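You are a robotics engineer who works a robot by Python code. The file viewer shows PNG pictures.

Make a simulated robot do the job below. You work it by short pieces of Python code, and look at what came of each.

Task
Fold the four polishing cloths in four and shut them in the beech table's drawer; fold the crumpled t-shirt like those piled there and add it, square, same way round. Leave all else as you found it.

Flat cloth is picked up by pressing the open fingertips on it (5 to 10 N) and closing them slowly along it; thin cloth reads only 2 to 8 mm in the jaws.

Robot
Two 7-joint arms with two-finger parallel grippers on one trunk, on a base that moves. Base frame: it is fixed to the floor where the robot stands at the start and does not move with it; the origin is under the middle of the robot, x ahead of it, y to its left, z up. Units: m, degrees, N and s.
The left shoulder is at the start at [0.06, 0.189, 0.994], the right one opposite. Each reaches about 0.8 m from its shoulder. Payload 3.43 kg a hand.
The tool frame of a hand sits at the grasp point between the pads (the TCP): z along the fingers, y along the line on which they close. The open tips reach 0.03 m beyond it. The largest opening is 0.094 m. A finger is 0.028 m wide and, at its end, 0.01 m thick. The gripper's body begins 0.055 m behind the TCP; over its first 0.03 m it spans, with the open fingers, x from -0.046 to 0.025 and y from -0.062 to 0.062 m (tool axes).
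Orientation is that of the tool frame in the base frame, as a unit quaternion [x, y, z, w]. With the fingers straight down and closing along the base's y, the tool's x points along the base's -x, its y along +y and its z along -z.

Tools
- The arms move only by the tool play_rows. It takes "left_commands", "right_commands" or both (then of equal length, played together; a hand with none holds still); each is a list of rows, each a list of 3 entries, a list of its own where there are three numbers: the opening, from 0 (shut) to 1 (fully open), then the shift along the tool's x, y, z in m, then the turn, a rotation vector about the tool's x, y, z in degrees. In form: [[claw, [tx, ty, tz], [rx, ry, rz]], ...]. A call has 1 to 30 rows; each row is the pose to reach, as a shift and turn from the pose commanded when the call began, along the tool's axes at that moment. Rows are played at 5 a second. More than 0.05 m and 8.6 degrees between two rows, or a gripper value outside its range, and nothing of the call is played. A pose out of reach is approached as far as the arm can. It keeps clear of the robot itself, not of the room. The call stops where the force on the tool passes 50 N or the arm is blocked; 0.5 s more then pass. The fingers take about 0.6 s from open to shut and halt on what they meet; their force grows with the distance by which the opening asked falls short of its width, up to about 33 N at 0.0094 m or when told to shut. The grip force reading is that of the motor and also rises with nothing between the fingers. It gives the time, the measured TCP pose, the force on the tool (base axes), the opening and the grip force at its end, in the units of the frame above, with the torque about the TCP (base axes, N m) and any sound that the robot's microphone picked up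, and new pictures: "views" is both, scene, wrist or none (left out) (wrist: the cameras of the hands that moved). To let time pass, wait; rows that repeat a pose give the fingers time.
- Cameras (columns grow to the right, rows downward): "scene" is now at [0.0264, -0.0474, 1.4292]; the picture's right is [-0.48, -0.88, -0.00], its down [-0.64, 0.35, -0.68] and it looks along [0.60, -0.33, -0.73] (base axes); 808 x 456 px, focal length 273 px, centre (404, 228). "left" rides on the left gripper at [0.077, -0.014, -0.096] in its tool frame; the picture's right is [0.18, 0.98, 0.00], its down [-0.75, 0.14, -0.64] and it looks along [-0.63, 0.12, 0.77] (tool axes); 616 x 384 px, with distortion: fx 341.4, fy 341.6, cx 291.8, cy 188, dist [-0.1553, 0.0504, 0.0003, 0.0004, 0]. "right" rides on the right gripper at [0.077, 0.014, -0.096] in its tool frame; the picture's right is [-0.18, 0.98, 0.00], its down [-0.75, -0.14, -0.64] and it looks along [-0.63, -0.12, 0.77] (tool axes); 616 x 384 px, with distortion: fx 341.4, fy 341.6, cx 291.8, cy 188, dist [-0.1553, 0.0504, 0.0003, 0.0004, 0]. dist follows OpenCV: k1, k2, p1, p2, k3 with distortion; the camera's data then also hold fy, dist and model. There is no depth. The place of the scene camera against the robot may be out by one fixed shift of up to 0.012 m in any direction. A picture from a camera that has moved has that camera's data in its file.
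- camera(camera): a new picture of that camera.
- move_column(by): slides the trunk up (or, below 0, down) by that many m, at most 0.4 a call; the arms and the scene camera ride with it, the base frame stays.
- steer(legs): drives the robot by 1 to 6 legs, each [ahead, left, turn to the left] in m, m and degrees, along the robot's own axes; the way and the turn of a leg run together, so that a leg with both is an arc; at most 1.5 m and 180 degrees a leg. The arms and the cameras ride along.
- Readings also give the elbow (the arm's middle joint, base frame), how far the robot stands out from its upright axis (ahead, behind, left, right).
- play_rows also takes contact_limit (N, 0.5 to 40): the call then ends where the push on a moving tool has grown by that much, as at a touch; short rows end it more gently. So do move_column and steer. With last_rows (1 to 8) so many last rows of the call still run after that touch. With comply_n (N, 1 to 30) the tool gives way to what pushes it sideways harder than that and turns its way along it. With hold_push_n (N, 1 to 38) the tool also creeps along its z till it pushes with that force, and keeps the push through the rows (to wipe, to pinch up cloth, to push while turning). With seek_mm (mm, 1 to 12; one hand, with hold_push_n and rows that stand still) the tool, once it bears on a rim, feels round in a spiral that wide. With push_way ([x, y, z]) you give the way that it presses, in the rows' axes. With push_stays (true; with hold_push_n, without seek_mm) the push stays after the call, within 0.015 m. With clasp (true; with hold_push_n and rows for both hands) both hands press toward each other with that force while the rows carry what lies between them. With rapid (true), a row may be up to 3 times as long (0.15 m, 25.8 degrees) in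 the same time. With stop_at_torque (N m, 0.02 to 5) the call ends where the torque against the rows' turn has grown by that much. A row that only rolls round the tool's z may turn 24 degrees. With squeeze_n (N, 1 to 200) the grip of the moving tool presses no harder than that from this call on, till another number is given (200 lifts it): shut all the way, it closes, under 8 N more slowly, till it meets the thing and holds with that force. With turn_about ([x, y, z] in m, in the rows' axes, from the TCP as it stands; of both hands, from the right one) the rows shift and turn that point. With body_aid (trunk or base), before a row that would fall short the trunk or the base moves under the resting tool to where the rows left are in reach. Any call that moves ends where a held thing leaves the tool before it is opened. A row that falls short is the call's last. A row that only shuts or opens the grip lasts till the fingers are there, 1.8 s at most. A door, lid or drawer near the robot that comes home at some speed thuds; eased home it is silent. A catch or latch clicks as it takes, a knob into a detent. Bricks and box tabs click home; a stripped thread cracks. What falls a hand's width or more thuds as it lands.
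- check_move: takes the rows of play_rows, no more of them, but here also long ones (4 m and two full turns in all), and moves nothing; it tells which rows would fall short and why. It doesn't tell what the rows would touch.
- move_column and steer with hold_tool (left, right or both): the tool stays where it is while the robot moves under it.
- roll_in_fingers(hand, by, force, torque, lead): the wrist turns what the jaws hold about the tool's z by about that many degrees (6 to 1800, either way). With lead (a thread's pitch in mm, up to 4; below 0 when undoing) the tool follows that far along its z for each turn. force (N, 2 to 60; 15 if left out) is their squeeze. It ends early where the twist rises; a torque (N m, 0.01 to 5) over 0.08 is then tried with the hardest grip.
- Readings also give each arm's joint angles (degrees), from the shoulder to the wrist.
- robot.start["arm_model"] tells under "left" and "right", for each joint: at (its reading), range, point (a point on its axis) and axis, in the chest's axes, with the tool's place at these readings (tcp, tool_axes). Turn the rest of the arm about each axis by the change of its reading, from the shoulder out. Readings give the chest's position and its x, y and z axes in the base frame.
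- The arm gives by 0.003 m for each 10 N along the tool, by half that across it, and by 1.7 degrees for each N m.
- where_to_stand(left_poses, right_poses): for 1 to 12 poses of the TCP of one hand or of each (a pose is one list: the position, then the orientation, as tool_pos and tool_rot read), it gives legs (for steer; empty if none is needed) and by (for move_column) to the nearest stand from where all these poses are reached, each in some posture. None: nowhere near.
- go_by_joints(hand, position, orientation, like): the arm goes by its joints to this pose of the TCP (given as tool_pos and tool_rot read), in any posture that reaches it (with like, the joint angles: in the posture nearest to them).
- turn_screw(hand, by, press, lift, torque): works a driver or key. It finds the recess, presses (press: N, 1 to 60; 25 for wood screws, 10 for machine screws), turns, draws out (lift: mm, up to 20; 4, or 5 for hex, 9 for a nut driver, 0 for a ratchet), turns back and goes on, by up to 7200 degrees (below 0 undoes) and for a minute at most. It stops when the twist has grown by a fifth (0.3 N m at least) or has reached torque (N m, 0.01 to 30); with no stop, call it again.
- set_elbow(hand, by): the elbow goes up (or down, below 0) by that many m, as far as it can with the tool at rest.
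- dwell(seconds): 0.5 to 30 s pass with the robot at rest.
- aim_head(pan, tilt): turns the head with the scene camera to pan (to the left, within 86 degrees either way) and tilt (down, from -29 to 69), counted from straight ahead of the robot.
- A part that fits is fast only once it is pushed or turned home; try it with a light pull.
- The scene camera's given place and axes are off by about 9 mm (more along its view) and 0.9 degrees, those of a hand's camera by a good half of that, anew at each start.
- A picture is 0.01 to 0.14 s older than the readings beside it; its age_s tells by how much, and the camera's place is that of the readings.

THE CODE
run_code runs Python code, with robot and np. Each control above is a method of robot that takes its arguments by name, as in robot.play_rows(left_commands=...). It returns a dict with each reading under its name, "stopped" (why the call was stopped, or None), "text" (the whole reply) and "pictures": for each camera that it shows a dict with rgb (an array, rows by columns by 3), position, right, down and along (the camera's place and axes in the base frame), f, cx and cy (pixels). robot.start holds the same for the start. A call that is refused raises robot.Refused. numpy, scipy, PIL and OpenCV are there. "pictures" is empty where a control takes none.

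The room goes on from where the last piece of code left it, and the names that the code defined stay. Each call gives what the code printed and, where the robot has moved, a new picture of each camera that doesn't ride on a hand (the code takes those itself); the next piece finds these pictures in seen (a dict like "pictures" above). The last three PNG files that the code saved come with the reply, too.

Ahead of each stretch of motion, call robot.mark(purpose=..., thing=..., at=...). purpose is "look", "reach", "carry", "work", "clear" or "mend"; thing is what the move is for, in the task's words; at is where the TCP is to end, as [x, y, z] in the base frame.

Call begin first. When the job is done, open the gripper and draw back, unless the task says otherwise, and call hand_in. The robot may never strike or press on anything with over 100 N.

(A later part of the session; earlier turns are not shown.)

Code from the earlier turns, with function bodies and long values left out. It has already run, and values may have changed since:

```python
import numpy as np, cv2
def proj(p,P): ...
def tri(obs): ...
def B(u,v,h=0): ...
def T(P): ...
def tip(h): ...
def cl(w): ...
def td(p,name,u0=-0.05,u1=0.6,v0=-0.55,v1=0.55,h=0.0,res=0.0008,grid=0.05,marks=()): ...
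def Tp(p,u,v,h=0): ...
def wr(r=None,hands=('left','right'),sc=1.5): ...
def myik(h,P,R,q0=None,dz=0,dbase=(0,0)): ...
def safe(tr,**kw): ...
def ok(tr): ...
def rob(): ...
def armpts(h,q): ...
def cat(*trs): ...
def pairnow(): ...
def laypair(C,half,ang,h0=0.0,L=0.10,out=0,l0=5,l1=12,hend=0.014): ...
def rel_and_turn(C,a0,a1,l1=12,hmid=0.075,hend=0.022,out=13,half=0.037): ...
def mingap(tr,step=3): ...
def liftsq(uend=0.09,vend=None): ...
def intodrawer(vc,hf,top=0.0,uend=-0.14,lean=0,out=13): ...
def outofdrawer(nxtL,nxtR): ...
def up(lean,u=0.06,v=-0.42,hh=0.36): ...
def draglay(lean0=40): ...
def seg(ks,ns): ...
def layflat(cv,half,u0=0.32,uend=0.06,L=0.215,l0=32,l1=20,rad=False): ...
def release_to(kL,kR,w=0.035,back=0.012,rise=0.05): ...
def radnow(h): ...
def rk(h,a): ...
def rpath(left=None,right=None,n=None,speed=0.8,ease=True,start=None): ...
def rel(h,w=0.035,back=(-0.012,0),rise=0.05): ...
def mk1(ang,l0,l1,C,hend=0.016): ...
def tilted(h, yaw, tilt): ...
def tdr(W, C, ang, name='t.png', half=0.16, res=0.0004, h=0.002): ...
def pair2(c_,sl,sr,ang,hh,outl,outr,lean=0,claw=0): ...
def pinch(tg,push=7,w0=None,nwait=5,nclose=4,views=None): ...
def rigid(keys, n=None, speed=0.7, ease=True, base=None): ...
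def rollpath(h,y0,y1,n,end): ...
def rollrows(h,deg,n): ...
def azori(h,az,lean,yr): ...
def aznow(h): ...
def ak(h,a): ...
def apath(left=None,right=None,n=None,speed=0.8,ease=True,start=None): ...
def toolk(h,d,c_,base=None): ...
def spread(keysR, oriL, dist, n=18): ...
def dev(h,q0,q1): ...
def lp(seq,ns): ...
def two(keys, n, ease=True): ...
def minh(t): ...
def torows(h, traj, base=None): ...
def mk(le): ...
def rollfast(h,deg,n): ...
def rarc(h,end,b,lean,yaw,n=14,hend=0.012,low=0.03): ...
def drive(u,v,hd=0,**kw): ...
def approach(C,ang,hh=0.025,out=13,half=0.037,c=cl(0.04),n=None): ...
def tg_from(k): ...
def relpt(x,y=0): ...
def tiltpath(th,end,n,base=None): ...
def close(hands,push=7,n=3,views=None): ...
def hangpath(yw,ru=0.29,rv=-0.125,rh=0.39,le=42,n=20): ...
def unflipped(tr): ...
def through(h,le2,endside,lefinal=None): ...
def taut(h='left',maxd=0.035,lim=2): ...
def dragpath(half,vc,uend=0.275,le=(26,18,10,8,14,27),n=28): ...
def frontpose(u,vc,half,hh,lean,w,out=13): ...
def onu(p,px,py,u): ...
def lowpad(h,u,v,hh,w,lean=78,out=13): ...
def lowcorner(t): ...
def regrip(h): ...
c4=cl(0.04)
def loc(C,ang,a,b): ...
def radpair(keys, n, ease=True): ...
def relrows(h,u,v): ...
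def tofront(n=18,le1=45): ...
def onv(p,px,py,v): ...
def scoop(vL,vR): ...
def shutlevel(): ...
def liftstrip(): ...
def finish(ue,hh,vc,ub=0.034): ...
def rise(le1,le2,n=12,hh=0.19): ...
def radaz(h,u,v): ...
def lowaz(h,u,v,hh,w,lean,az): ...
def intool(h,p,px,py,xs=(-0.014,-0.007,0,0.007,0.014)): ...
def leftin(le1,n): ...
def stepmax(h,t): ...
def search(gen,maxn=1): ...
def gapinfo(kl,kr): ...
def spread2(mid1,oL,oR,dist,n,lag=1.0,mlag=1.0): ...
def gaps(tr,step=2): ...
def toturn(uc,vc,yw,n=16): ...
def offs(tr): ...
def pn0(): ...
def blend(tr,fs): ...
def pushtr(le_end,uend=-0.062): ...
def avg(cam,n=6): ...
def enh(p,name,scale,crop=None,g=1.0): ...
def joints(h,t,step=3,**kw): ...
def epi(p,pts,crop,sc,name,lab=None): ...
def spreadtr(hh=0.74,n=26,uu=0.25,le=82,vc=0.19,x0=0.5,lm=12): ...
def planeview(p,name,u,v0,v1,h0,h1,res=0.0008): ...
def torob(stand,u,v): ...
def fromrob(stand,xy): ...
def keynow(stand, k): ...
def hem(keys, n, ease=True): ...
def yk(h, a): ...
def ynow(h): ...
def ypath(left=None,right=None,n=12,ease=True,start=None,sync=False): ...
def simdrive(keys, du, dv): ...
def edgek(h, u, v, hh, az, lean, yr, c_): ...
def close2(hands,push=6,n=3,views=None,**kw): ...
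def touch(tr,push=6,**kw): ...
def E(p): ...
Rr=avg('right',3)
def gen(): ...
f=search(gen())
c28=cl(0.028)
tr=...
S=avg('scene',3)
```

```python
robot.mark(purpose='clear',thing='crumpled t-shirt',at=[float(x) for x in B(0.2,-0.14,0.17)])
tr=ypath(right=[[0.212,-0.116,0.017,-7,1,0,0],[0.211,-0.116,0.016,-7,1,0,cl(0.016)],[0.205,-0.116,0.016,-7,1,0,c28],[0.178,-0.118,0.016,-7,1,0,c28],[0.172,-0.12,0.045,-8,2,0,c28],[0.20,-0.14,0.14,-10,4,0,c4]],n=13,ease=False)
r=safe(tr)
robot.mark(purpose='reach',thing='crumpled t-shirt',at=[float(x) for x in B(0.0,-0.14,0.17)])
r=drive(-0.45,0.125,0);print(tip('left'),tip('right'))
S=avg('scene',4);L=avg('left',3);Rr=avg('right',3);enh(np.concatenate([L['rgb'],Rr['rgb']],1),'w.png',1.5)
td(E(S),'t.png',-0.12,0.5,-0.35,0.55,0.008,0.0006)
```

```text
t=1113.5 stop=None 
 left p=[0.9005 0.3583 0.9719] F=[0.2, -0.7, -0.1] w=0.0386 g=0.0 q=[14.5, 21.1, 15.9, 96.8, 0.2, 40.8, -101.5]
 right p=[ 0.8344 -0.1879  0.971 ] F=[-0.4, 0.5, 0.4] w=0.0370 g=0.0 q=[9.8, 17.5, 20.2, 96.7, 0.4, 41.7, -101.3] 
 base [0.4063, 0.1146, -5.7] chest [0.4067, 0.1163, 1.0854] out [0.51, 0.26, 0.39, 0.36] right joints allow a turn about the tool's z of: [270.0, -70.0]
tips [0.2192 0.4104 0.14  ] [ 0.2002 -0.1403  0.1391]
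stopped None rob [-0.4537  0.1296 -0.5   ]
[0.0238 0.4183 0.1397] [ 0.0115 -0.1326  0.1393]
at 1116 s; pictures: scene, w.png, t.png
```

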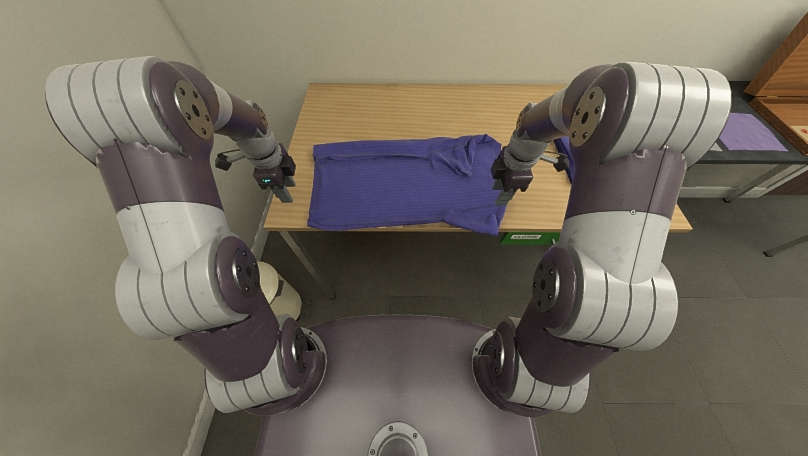

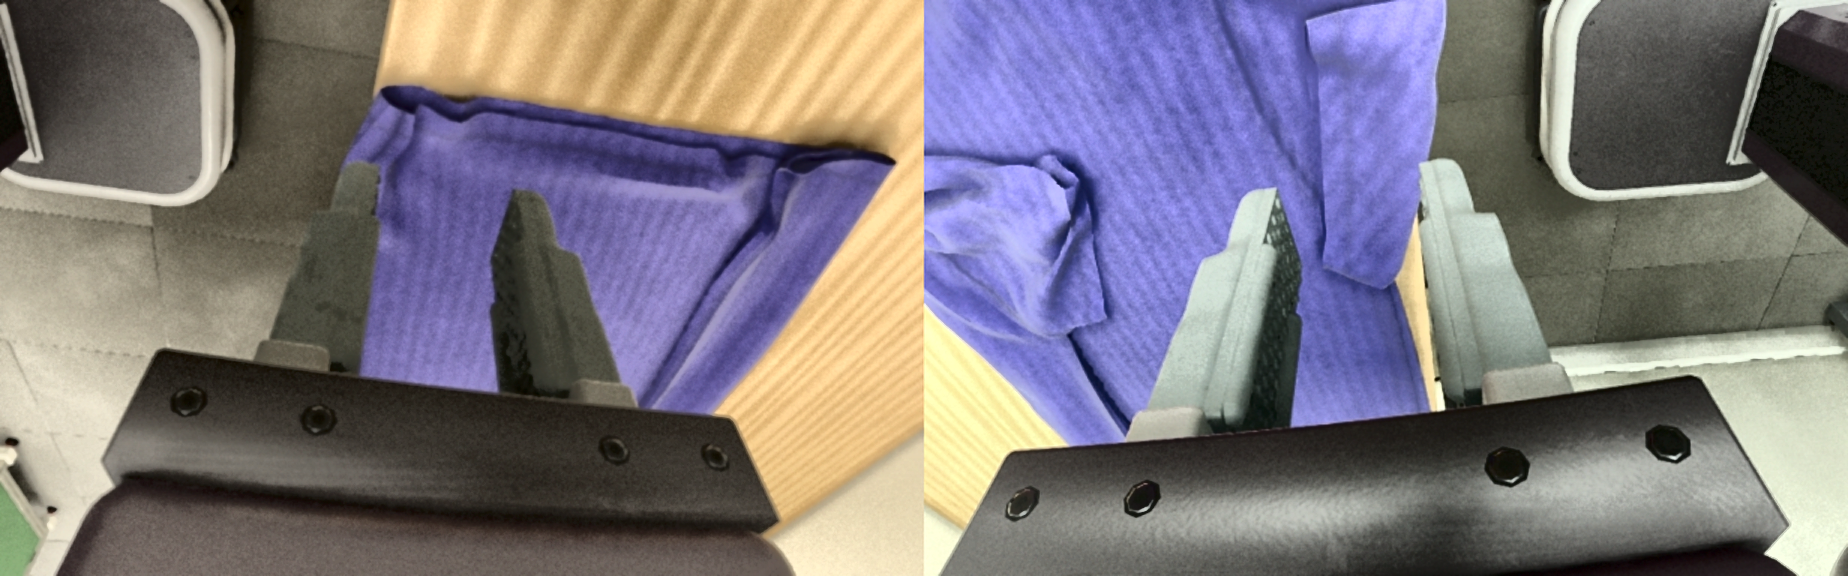

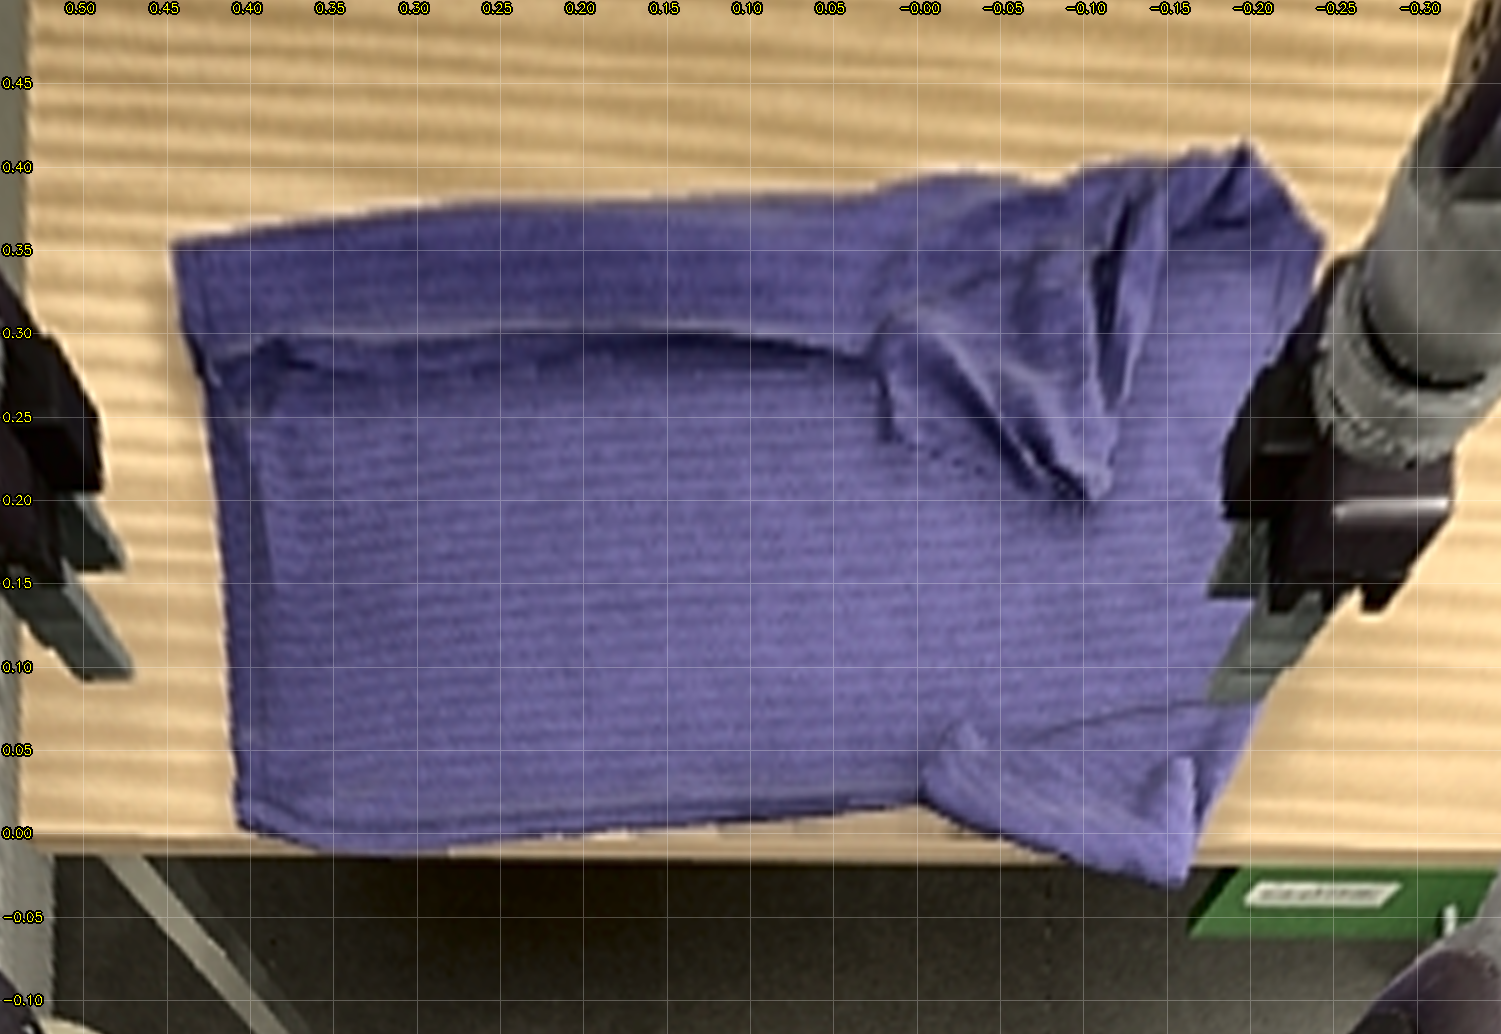

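```python
for a,b in[((1306,22),(0.045,-0.16)),((1324,266),(0.062,-0.028)),((1387,289),(0.03,-0.003))]:
    x,y=proj(S,B(b[0],b[1],0.008));X,e=tri([(Rr,(a[0]-924)/1.5,a[1]/1.5),(S,x,y)]);print(T(X),e)
x,y=proj(S,B(0.006,0.406,0.008));X,e=tri([(L,381/1.5,90/1.5),(S,x,y)]);print(T(X),e)
print('edge L',Tp(L,389/1.5,5/1.5,0),Tp(L,378/1.5,70/1.5,0),'edge R',Tp(Rr,(1420-924)/1.5,220/1.5,0))
td(E(Rr),'a.png',-0.06,0.14,-0.2,0.05,0.012,0.0003);td(E(L),'b.png',-0.06,0.14,0.25,0.48,0.006,0.0003)
```

```text
[ 0.041  -0.1601  0.0107] [array([-2.1,  2.6]), array([0.5, 0.6])]
[ 0.0571 -0.0252  0.0188] [array([ 1.9, -1.6]), array([-0.3, -0.7])]
[ 0.0232 -0.001   0.0188] [array([ 0.2, -0.2]), array([-0. , -0.1])]
[0.0094 0.4049 0.0071] [array([-2.7, -3.1]), array([ 0.6, -0.8])]
edge L [0.0086 0.4432 0.    ] [0.0089 0.4107 0.    ] edge R [-0.0014 -0.0373  0.    ]
at 1116 s; pictures: a.png, b.png
```

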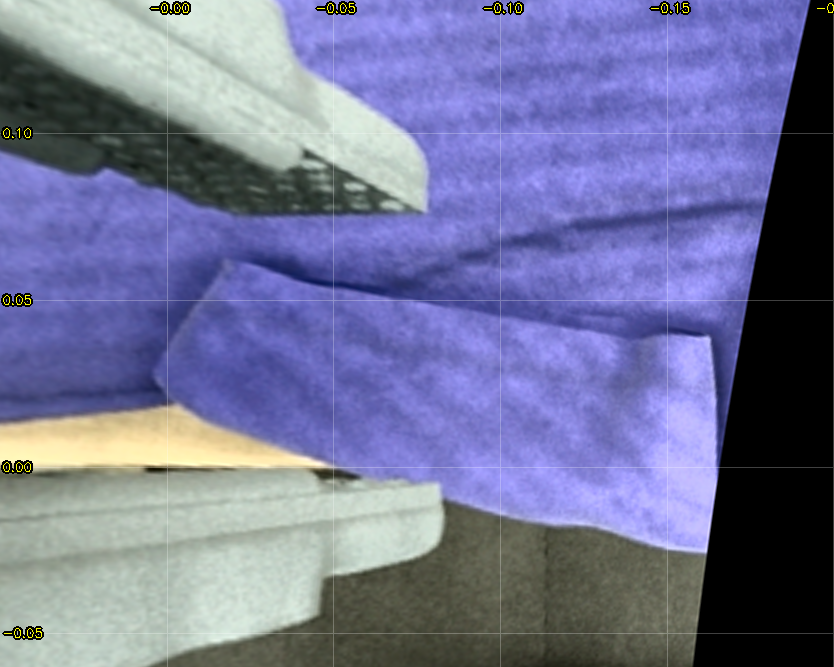

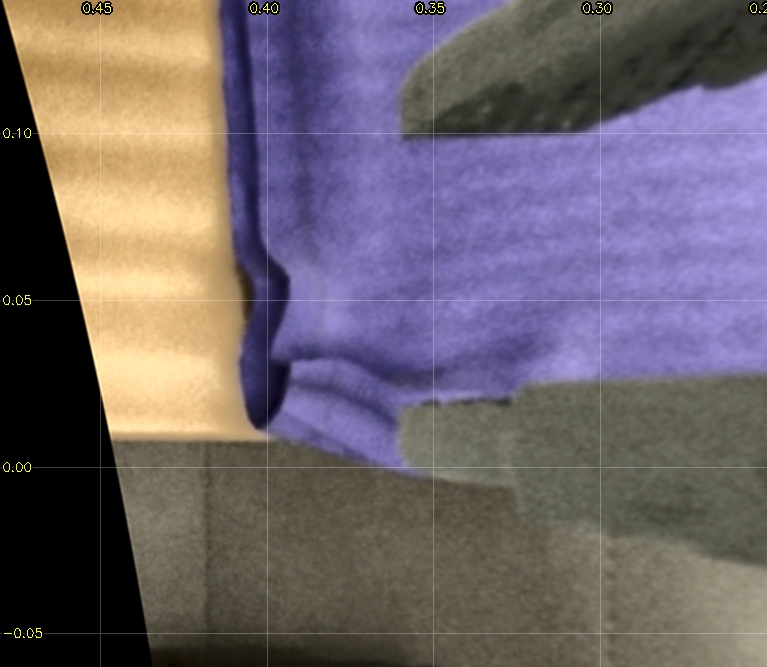

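```python
robot.mark(purpose='reach',thing='crumpled t-shirt',at=[float(x) for x in B(0.028,-0.148,0.04)])
r=safe(ypath(left=[[0.018,0.392,0.05,10,2,0,cl(0.042)],[0.017,0.389,0.007,10,0.5,0,cl(0.042)]],right=[[0.03,-0.147,0.05,-10,2,0,cl(0.038)],[0.029,-0.149,0.011,-10,0.5,0,cl(0.038)]],n=8,sync=True))
W=wr()
```

```text
t=1117.9 stop=None 
 left p=[0.6993 0.3546 0.8388] F=[0.4, -0.3, 0.0] w=0.0406 g=0.1 q=[10.5, 35.8, 23.3, 92.4, -0.6, 28.0, -99.5]
 right p=[ 0.6641 -0.1822  0.8431] F=[-0.3, 0.6, 0.3] w=0.0370 g=0.0 q=[11.5, 36.2, 25.0, 86.6, 0.0, 31.6, -101.8] 
 base [0.2084, 0.1375, -5.5] chest [0.2153, 0.135, 1.0853] out [0.53, 0.26, 0.37, 0.37] left joints allow a turn about the tool's z of: [70.0, -270.0] right joints allow a turn about the tool's z of: [270.0, -70.0]
tips [0.0166 0.3889 0.0068] [ 0.0284 -0.1493  0.0111]
at 1118 s; pictures: scene, w.png
```

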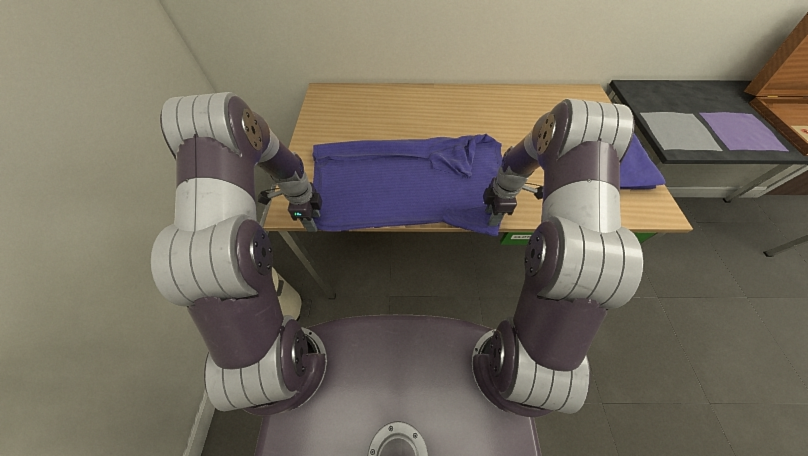

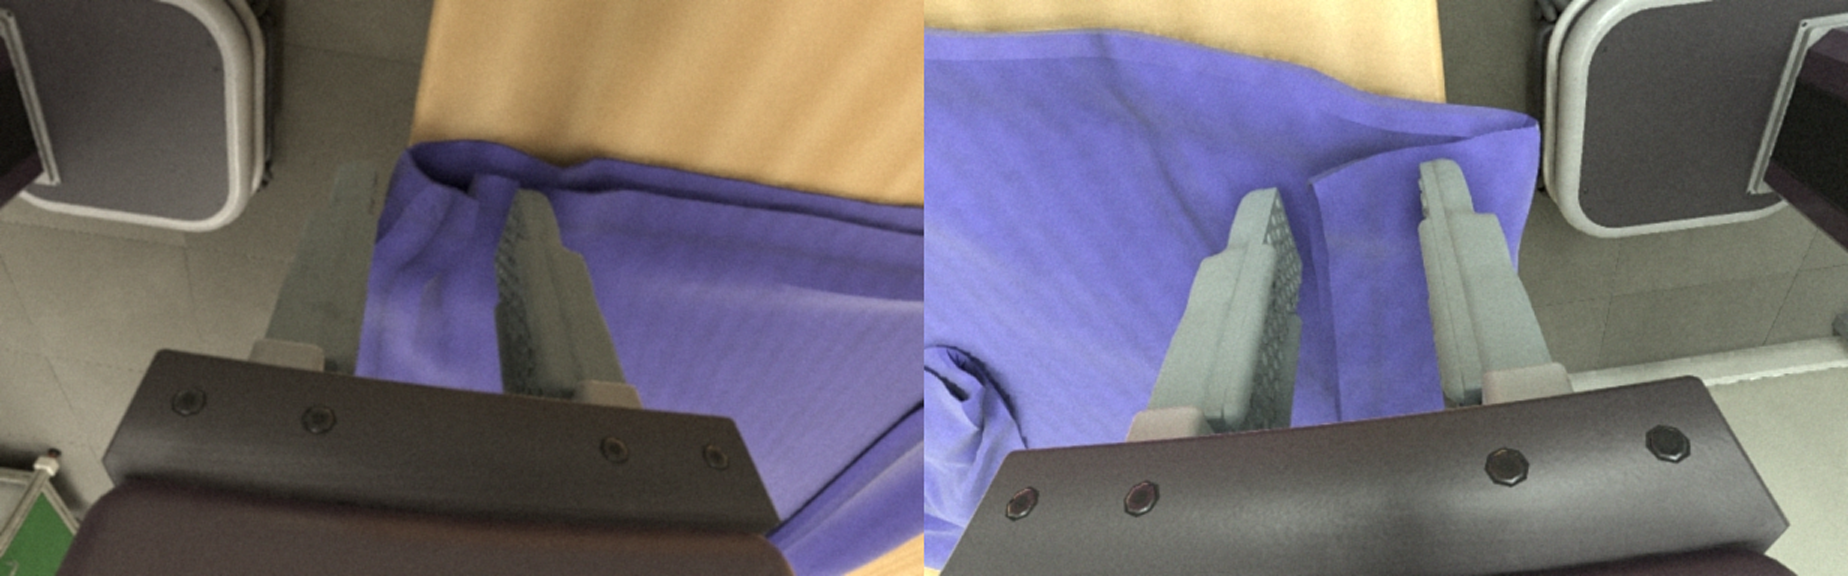

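```python
g=touch(ypath(left=[[0.017,0.389,0.004,10,0.5,0,cl(0.042)]],right=[[0.029,-0.149,0.007,-10,0.5,0,cl(0.038)]],n=2),3.5)
if g: r=close2(['left','right'],3.5,3)
W=wr()
```

```text
pressed {'left': (array([0.017 , 0.389 , 0.0022]), [0.0, -0.6, 2.9]), 'right': (array([ 0.0289, -0.1492,  0.0038]), [-0.3, 0.5, 2.6])}
t=1131.5 stop=None 
 left p=[0.6995 0.3553 0.8342] F=[0.8, -0.5, 4.2] w=0.0033 g=32.9 q=[10.8, 36.2, 23.8, 92.2, 0.4, 26.7, -100.7]
 right p=[ 0.6647 -0.1826  0.8356] F=[-0.4, 0.7, 3.4] w=0.0043 g=8.9 q=[11.5, 37.5, 25.1, 85.7, 0.1, 31.1, -101.9] 
 base [0.2084, 0.1375, -5.5] chest [0.2146, 0.135, 1.0854] out [0.53, 0.26, 0.37, 0.37] left joints allow a turn about the tool's z of: [70.0, -270.0] right joints allow a turn about the tool's z of: [270.0, -70.0]
at 1132 s; pictures: scene, w.png
```

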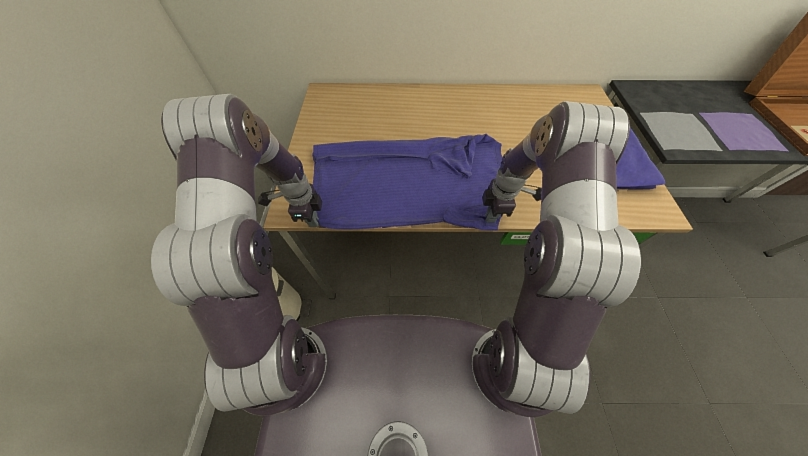

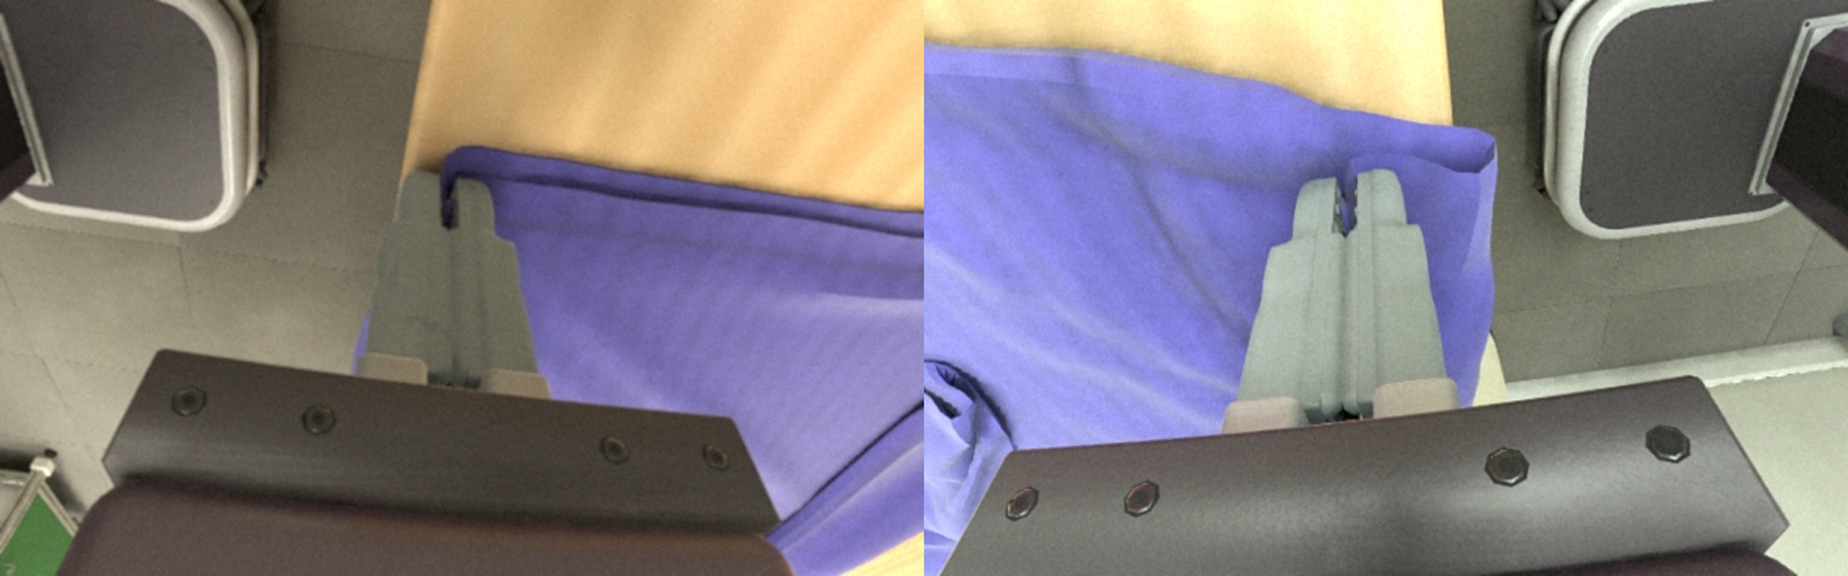

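```python
robot.mark(purpose='work',thing='crumpled t-shirt',at=[float(x) for x in B(0.215,-0.14,0.07)])
def gen():
    for ll,lr in((7,16),(9,19),(12,22)):
        yield (ll,lr),ypath(left=[[0.035,0.393,0.05,10,1,0,0],[0.088,0.397,0.068,10,3,0,0],[0.13,0.40,0.048,10,ll-1,2,0],[0.152,0.401,0.018,10,ll,4,0]],
             right=[[0.02,-0.142,0.10,-10,2,0,0],[0.105,-0.136,0.16,-9,12,0,0],[0.18,-0.137,0.105,-8,lr,0,0],[0.22,-0.142,0.04,-8,lr,0,0]],n=20,sync=True)
f=search(gen())
r=safe(f[0][1]);W=wr();S=avg('scene',3)
td(E(S),'t.png',0.0,0.45,-0.35,0.55,0.01,0.0006)
```

```text
found [(7, 16)]
t=1136.0 stop=None 
 left p=[0.8318 0.3543 0.8473] F=[0.2, -0.9, 0.2] w=0.0033 g=33.1 q=[9.4, 55.4, 11.7, 64.2, 0.2, 42.1, -95.4]
 right p=[ 0.8479 -0.1887  0.8705] F=[-0.2, 0.7, 0.4] w=0.0040 g=7.3 q=[7.0, 61.0, 9.5, 51.5, -0.2, 42.0, -97.3] 
 base [0.2084, 0.1375, -5.5] chest [0.2163, 0.1347, 1.0853] out [0.7, 0.26, 0.38, 0.36] left joints allow a turn about the tool's z of: [70.0, -260.0] right joints allow a turn about the tool's z of: [270.0, -70.0]
tips [0.1518 0.4003 0.0155] [ 0.2199 -0.1408  0.0396]
at 1136 s; pictures: scene, w.png, t.png
```

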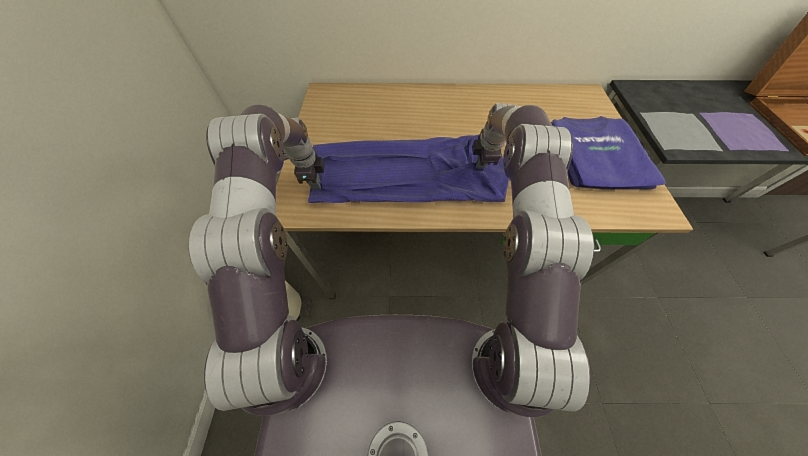

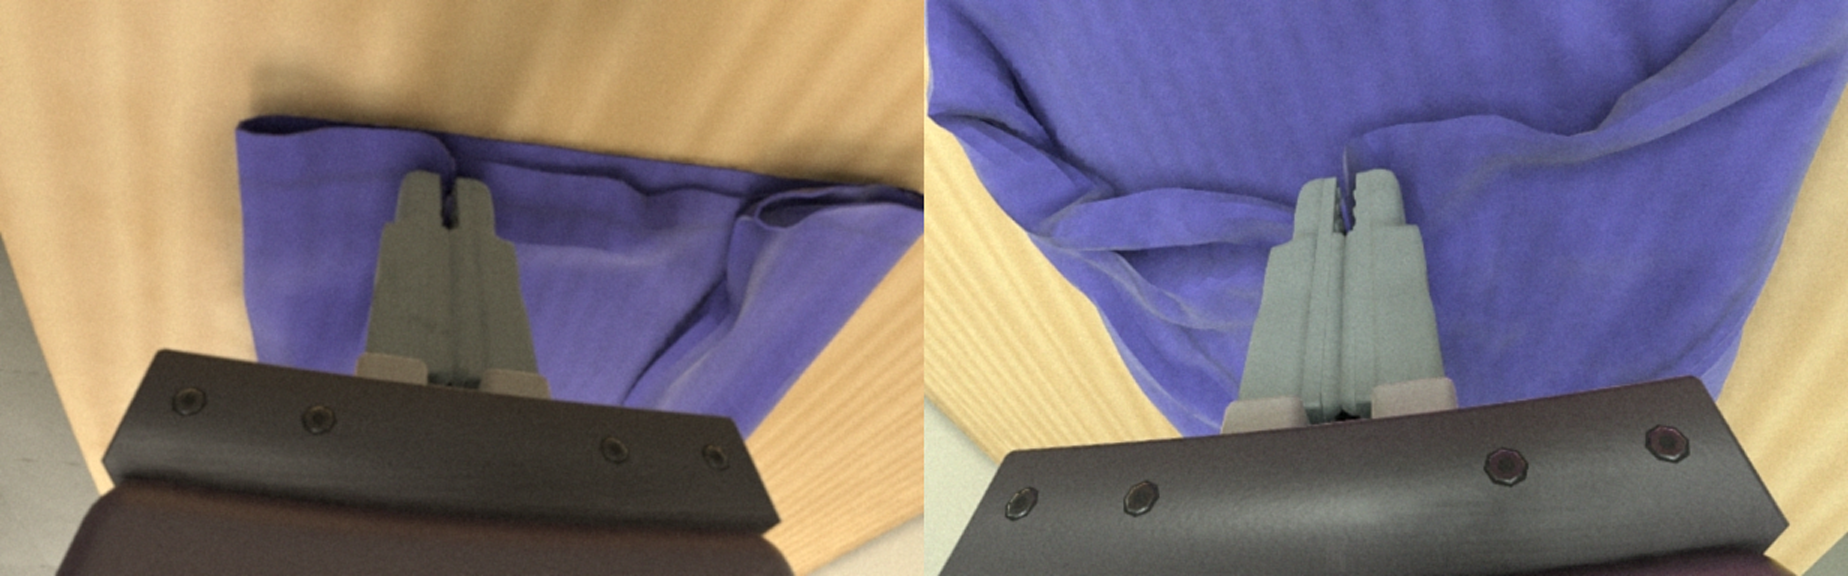

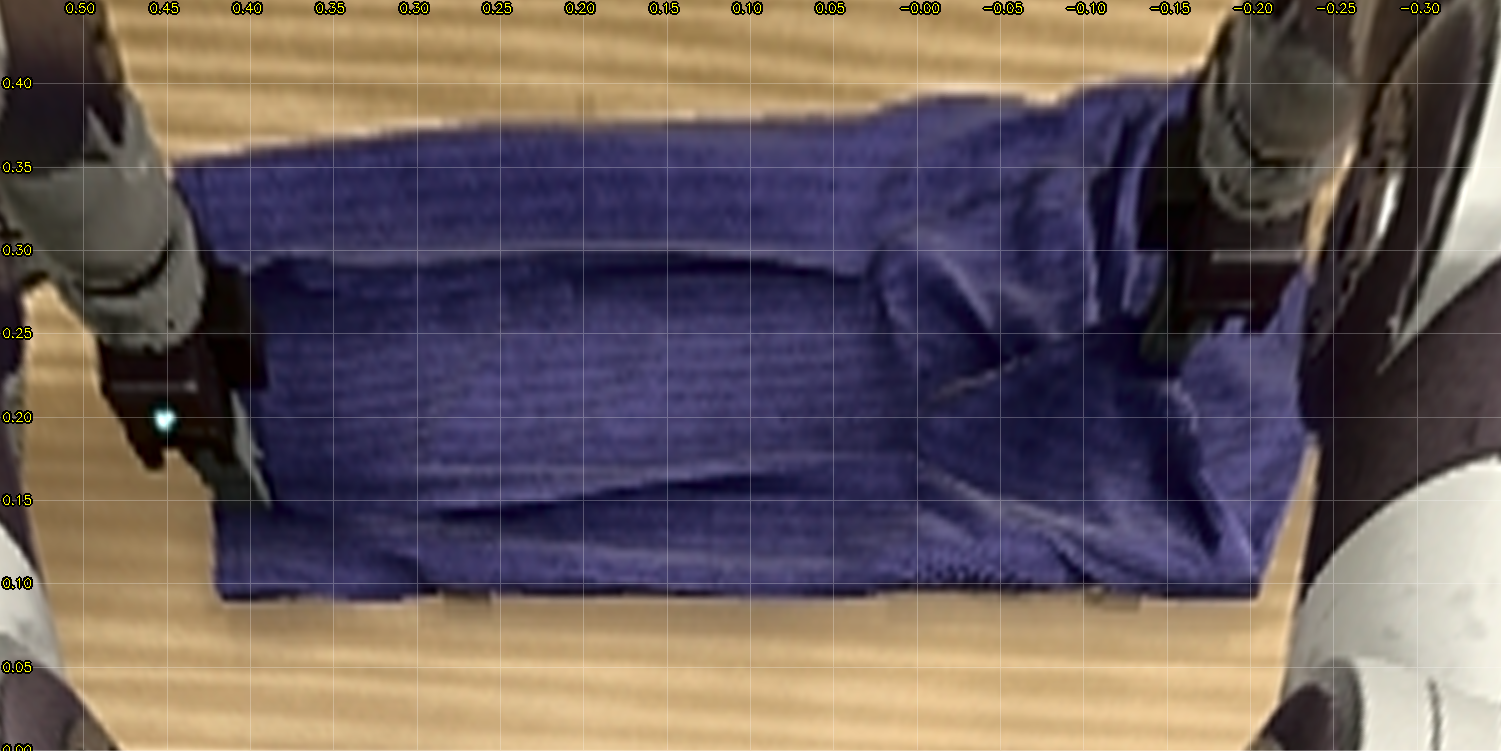

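```python
def gen():
    for lr in (28,32,36):
        yield lr,ypath(right=[[0.26,-0.143,0.048,-7,lr-6,0,0],[0.305,-0.138,0.04,-6,lr,0,0]],n=7)
f=search(gen())
r=safe(f[0][1]);W=wr();S=avg('scene',3)
td(E(S),'t.png',0.0,0.45,-0.35,0.55,0.01,0.0006)
```

```text
found [28]
t=1138.9 stop=None 
 left p=[0.8317 0.3545 0.8473] F=[0.3, -1.0, 0.4] w=0.0033 g=32.9 q=[9.4, 55.4, 11.8, 64.2, 0.2, 42.1, -95.4]
 right p=[ 0.9267 -0.192   0.869 ] F=[-0.4, 1.0, 0.3] w=0.0040 g=6.7 q=[6.0, 79.9, -0.7, 30.3, 0.4, 42.2, -96.8] 
 base [0.2084, 0.1375, -5.5] chest [0.2163, 0.1348, 1.0853] out [0.77, 0.26, 0.38, 0.35] right joints allow a turn about the tool's z of: [270.0, -70.0]
tips [0.1516 0.4005 0.0155] [ 0.3047 -0.1375  0.0405]
at 1139 s; pictures: scene, w.png, t.png
```

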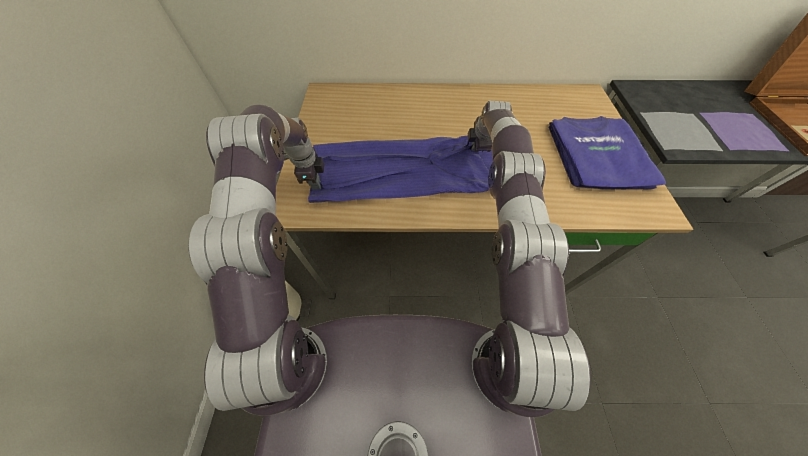

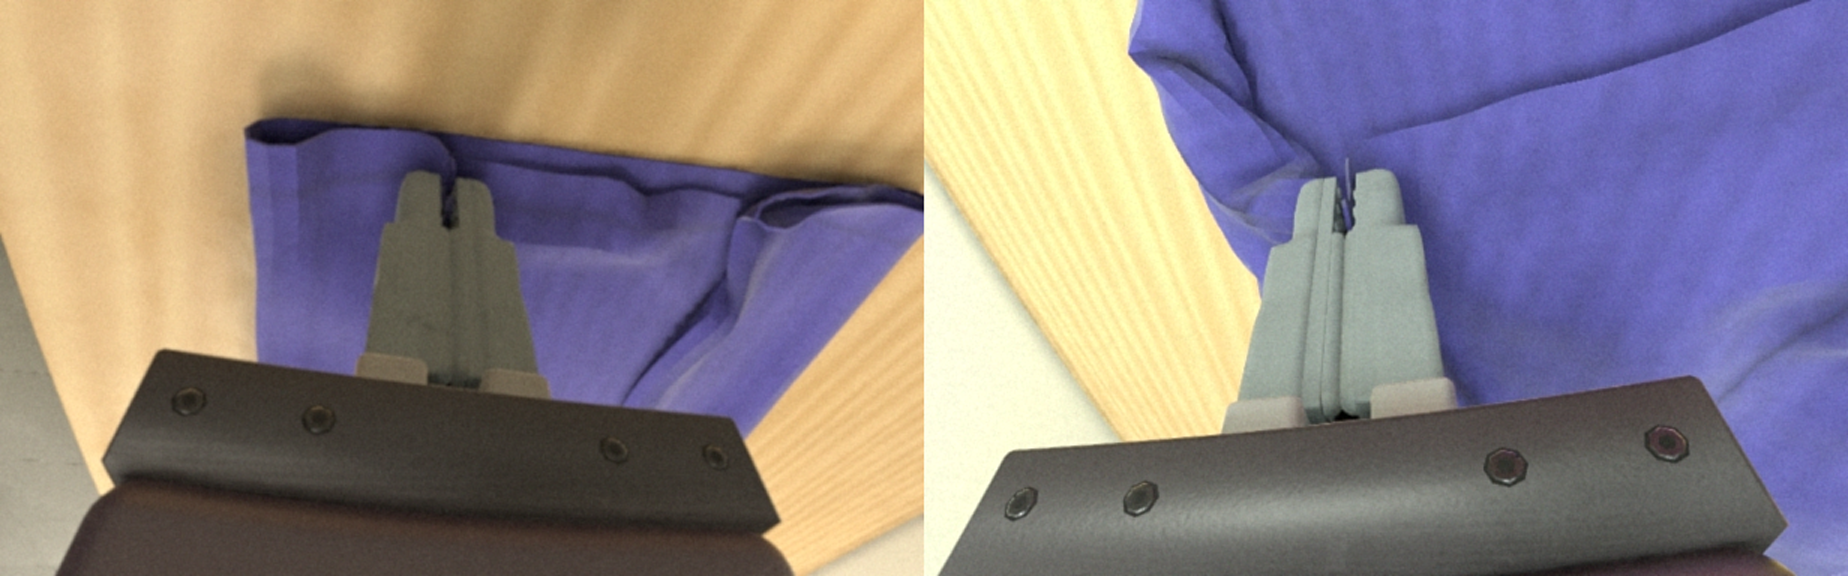

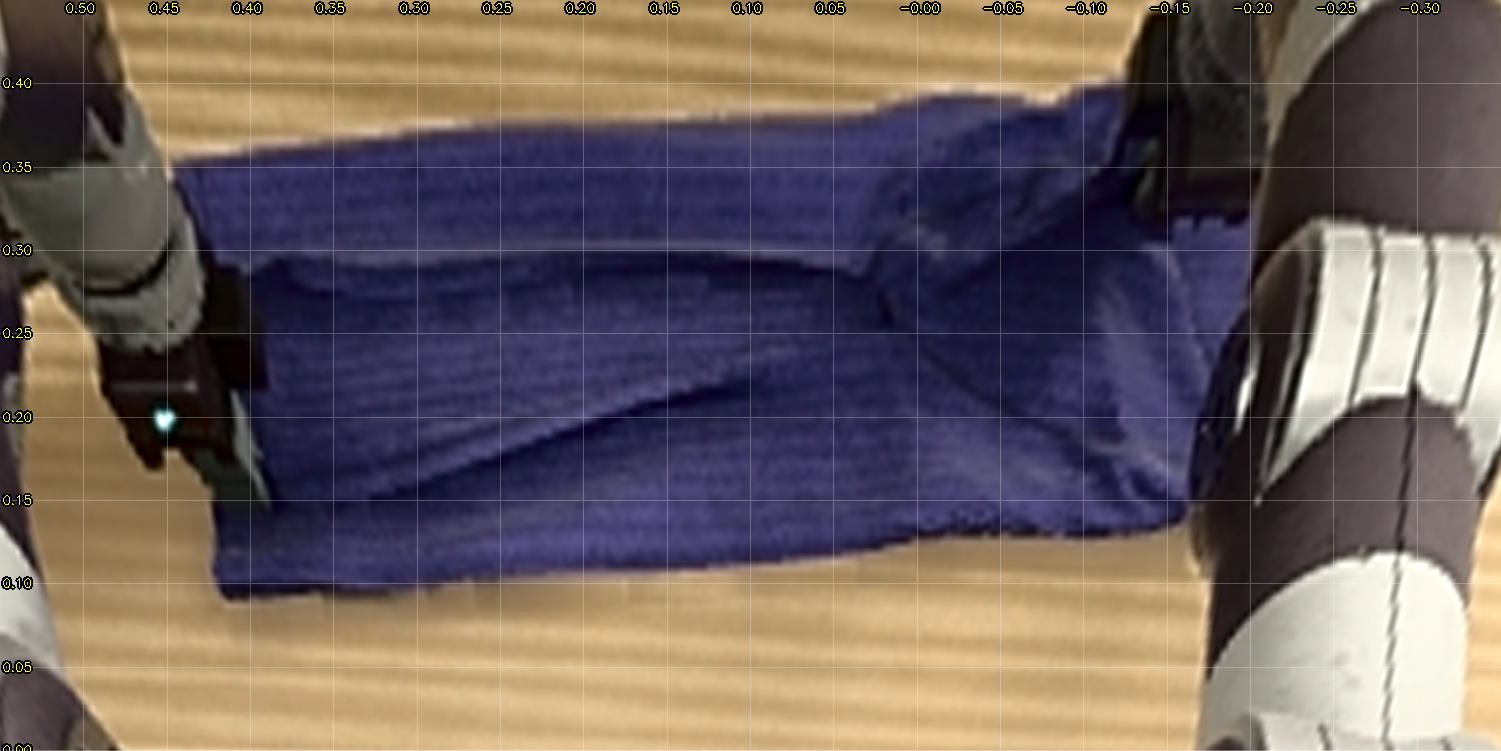

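```python
robot.mark(purpose='clear',thing='crumpled t-shirt',at=[float(x) for x in B(0.2,-0.2,0.2)])
def gen():
    for lr in (33,36):
        yield lr,ypath(left=[[0.151,0.4,0.012,10,7,4,0],[0.152,0.4,0.012,10,7,4,cl(0.016)],[0.16,0.4,0.012,10,8,4,c28],[0.19,0.4,0.013,10,11,4,c28],[0.195,0.405,0.04,10,12,4,c28],[0.14,0.44,0.16,12,14,2,c4]],
            right=[[0.302,-0.134,0.03,-6,28,0,0],[0.302,-0.134,0.03,-6,28,0,cl(0.016)],[0.309,-0.134,0.031,-6,30,0,c28],[0.333,-0.134,0.04,-6,lr,0,c28],[0.335,-0.14,0.07,-6,lr,0,c28],[0.15,-0.25,0.17,-18,18,0,c4]],n=18,sync=True,ease=False)
f=search(gen())
r=safe(f[0][1]);W=wr();S=avg('scene',4)
td(E(S),'t.png',0.0,0.47,-0.35,0.55,0.01,0.0006)
```

```text
found [36]
t=1143.6 stop=None 
 left p=[0.8196 0.3936 0.9912] F=[0.2, -0.4, 0.2] w=0.0393 g=0.1 q=[13.7, 35.7, 10.5, 74.4, 0.2, 45.1, -101.1]
 right p=[ 0.768  -0.2894  0.9999] F=[-0.3, 0.6, 0.4] w=0.0380 g=0.0 q=[19.0, 36.8, 13.3, 66.8, 0.2, 44.9, -109.2] 
 base [0.2084, 0.1375, -5.5] chest [0.2158, 0.1346, 1.0853] out [0.63, 0.26, 0.41, 0.46] left joints allow a turn about the tool's z of: [70.0, -270.0] right joints allow a turn about the tool's z of: [280.0, -60.0]
tips [0.14   0.4396 0.1601] [ 0.1498 -0.25    0.1694]
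at 1144 s; pictures: scene, w.png, t.png
```

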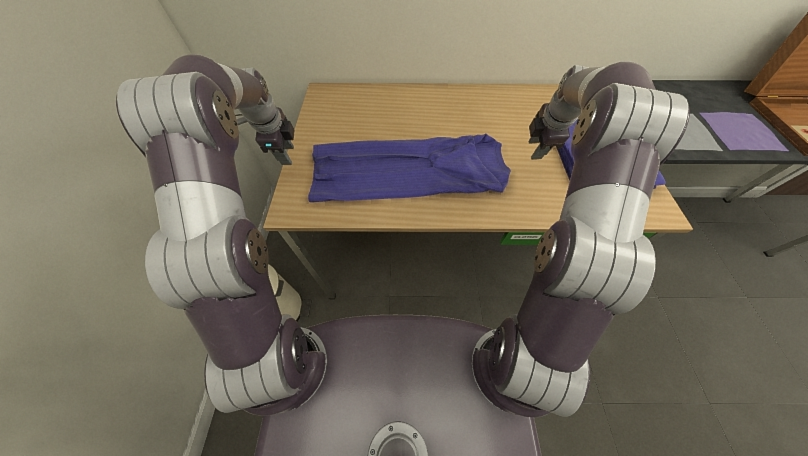

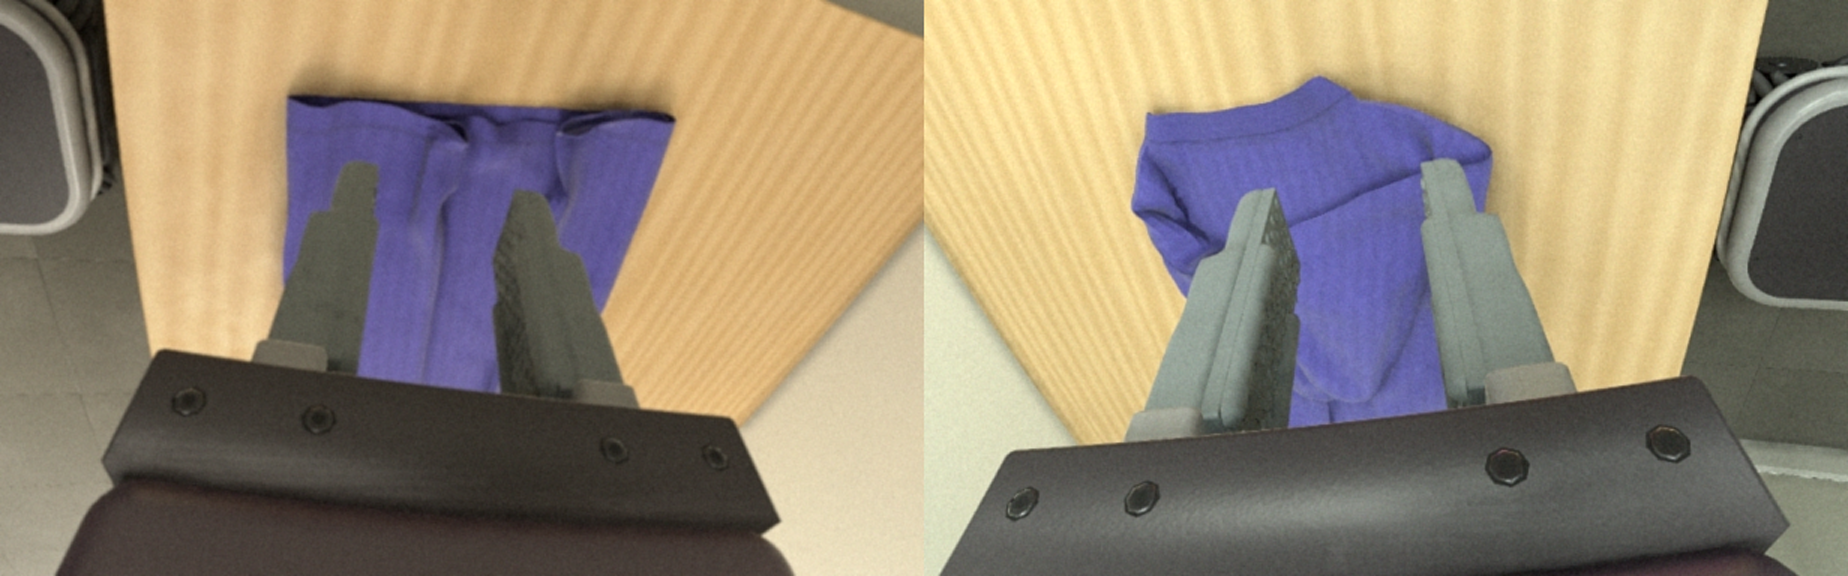

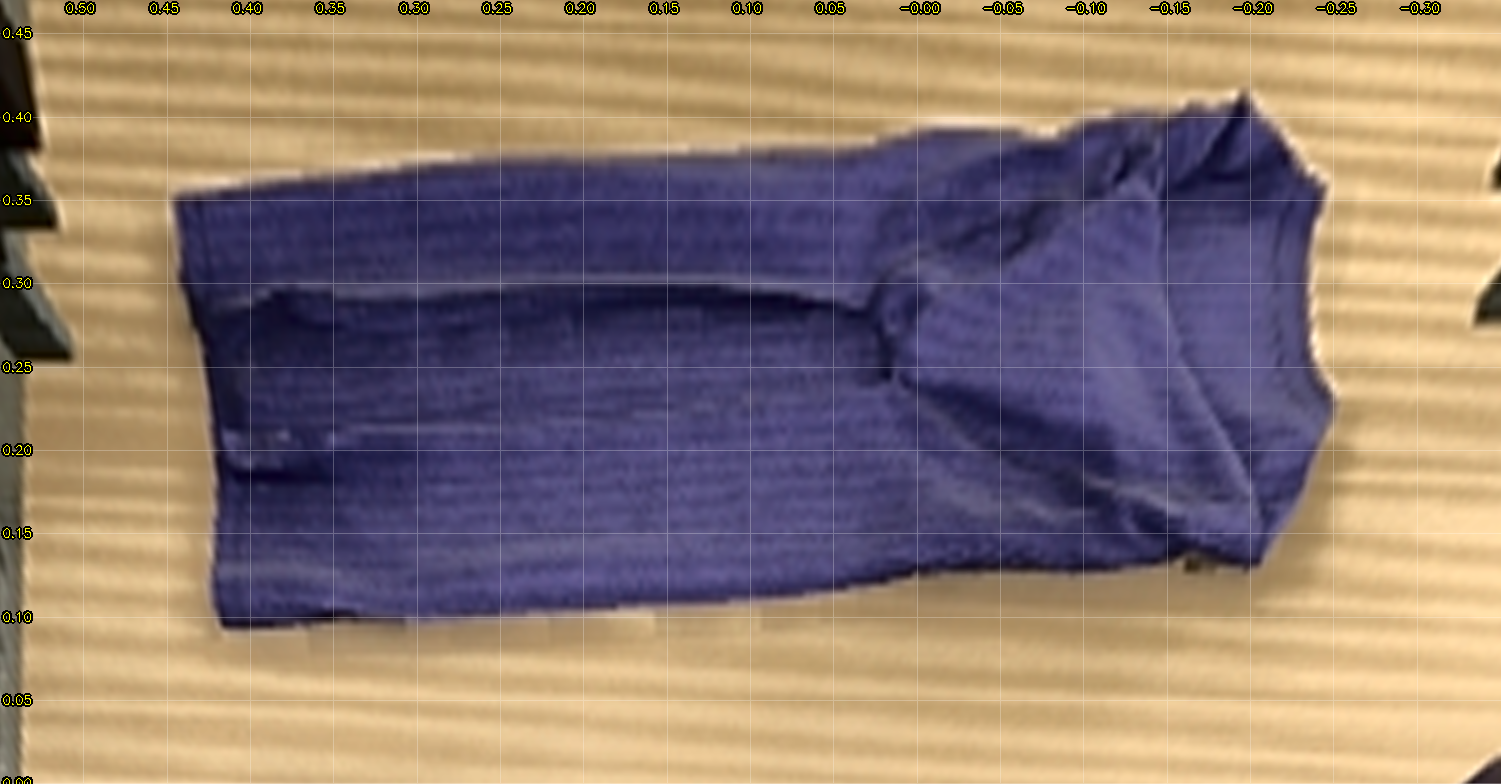

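```python
def ynowstand(stand,k):
    p=rob();xy=fromrob(p,torob(np.array(stand),k[0],k[1]));d=p[2]-stand[2];return [xy[0],xy[1],k[2],k[3]+d,k[4],k[5]+d,k[6]]
def shaz(h,stand,u,v):
    s=fromrob(np.array(stand),[0.06,0.189 if h=='left' else -0.189]);return np.degrees(np.arctan2(v-s[1],u-s[0]))
def test(stand,kl,kr,dz=0,q0=None):
    out={}
    for h,k in(('left',kl),('right',kr)):
        k=list(k)
        if k[3] is None: k[3]=shaz(h,stand,k[0],k[1])
        P,R,_=yk(h,ynowstand(stand,k));yr=k[5]-k[3]
        g0=[0,45,15,75,0,30,-90+(yr if h=='left' else -yr)]
        out[h]=myik(h,P,R,q0=g0,dz=dz)
    A_,B_=armpts('left',out['left'][0]),armpts('right',out['right'][0])
    print({h:([int(x) for x in o[0]],float(o[1])) for h,o in out.items()},'gap',round(float(min(np.linalg.norm(a-b)-ra-rb for a,ra in A_ for b,rb in B_)),3))
for hd,v0 in((45,0.175),(55,0.15)):
    st=(-0.30,v0,hd);st2=(-0.29,v0-0.40,hd)
    test(st,[0.11,0.40,0.004,None,1,139,0],[0.338,0.428,0.004,None,6,-131,0],0.1)
    test(st,[0.122,0.235,0.22,None,20,110,0],[0.35,0.26,0.22,None,15,-100,0],0.1)
    for le in (10,25,40):
        test(st2,[0.158,-0.222,0.03,None,le,70,0],[0.386,-0.207,0.03,None,2,-60,0],0.1)
```

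```text
{'left': ([-40, 66, 15, 63, 0, 35, 44], 0.0), 'right': ([8, 80, 5, 46, 0, 43, 78], 0.0)} gap 0.059
{'left': ([-58, 31, 16, 86, -1, 26, 34], 0.0), 'right': ([25, 30, 16, 88, 0, 32, 30], 0.0)} gap 0.047
{'left': ([-63, 69, 11, 57, 0, 33, -1], 0.0), 'right': ([33, 63, 14, 65, 0, 36, -18], 0.0)} gap 0.024
{'left': ([-63, 58, 22, 69, -4, 5, 2], 0.0), 'right': ([33, 63, 14, 65, 0, 36, -18], 0.0)} gap 0.033
{'left': ([-64, 54, 31, 76, 1, -21, -3], 0.0), 'right': ([33, 63, 14, 65, 0, 36, -18], 0.0)} gap 0.05
{'left': ([-46, 75, 8, 52, 0, 43, 40], 0.0), 'right': ([18, 75, 8, 52, 0, 39, 78], 0.0)} gap 0.067
{'left': ([-63, 35, 15, 81, -1, 30, 29], 0.0), 'right': ([35, 27, 17, 91, 0, 30, 29], 0.0)} gap 0.037
{'left': ([-68, 74, 7, 51, 0, 38, -6], 0.0), 'right': ([44, 60, 16, 69, 0, 33, -19], 0.0)} gap 0.027
{'left': ([-69, 62, 19, 66, -2, 8, -4], 0.0), 'right': ([44, 60, 16, 69, 0, 33, -19], 0.0)} gap 0.032
{'left': ([-69, 57, 29, 72, 2, -18, -8], 0.0), 'right': ([44, 60, 16, 69, 0, 33, -19], 0.0)} gap 0.054
at 1144 s; pictures: none, as the robot has not moved
```

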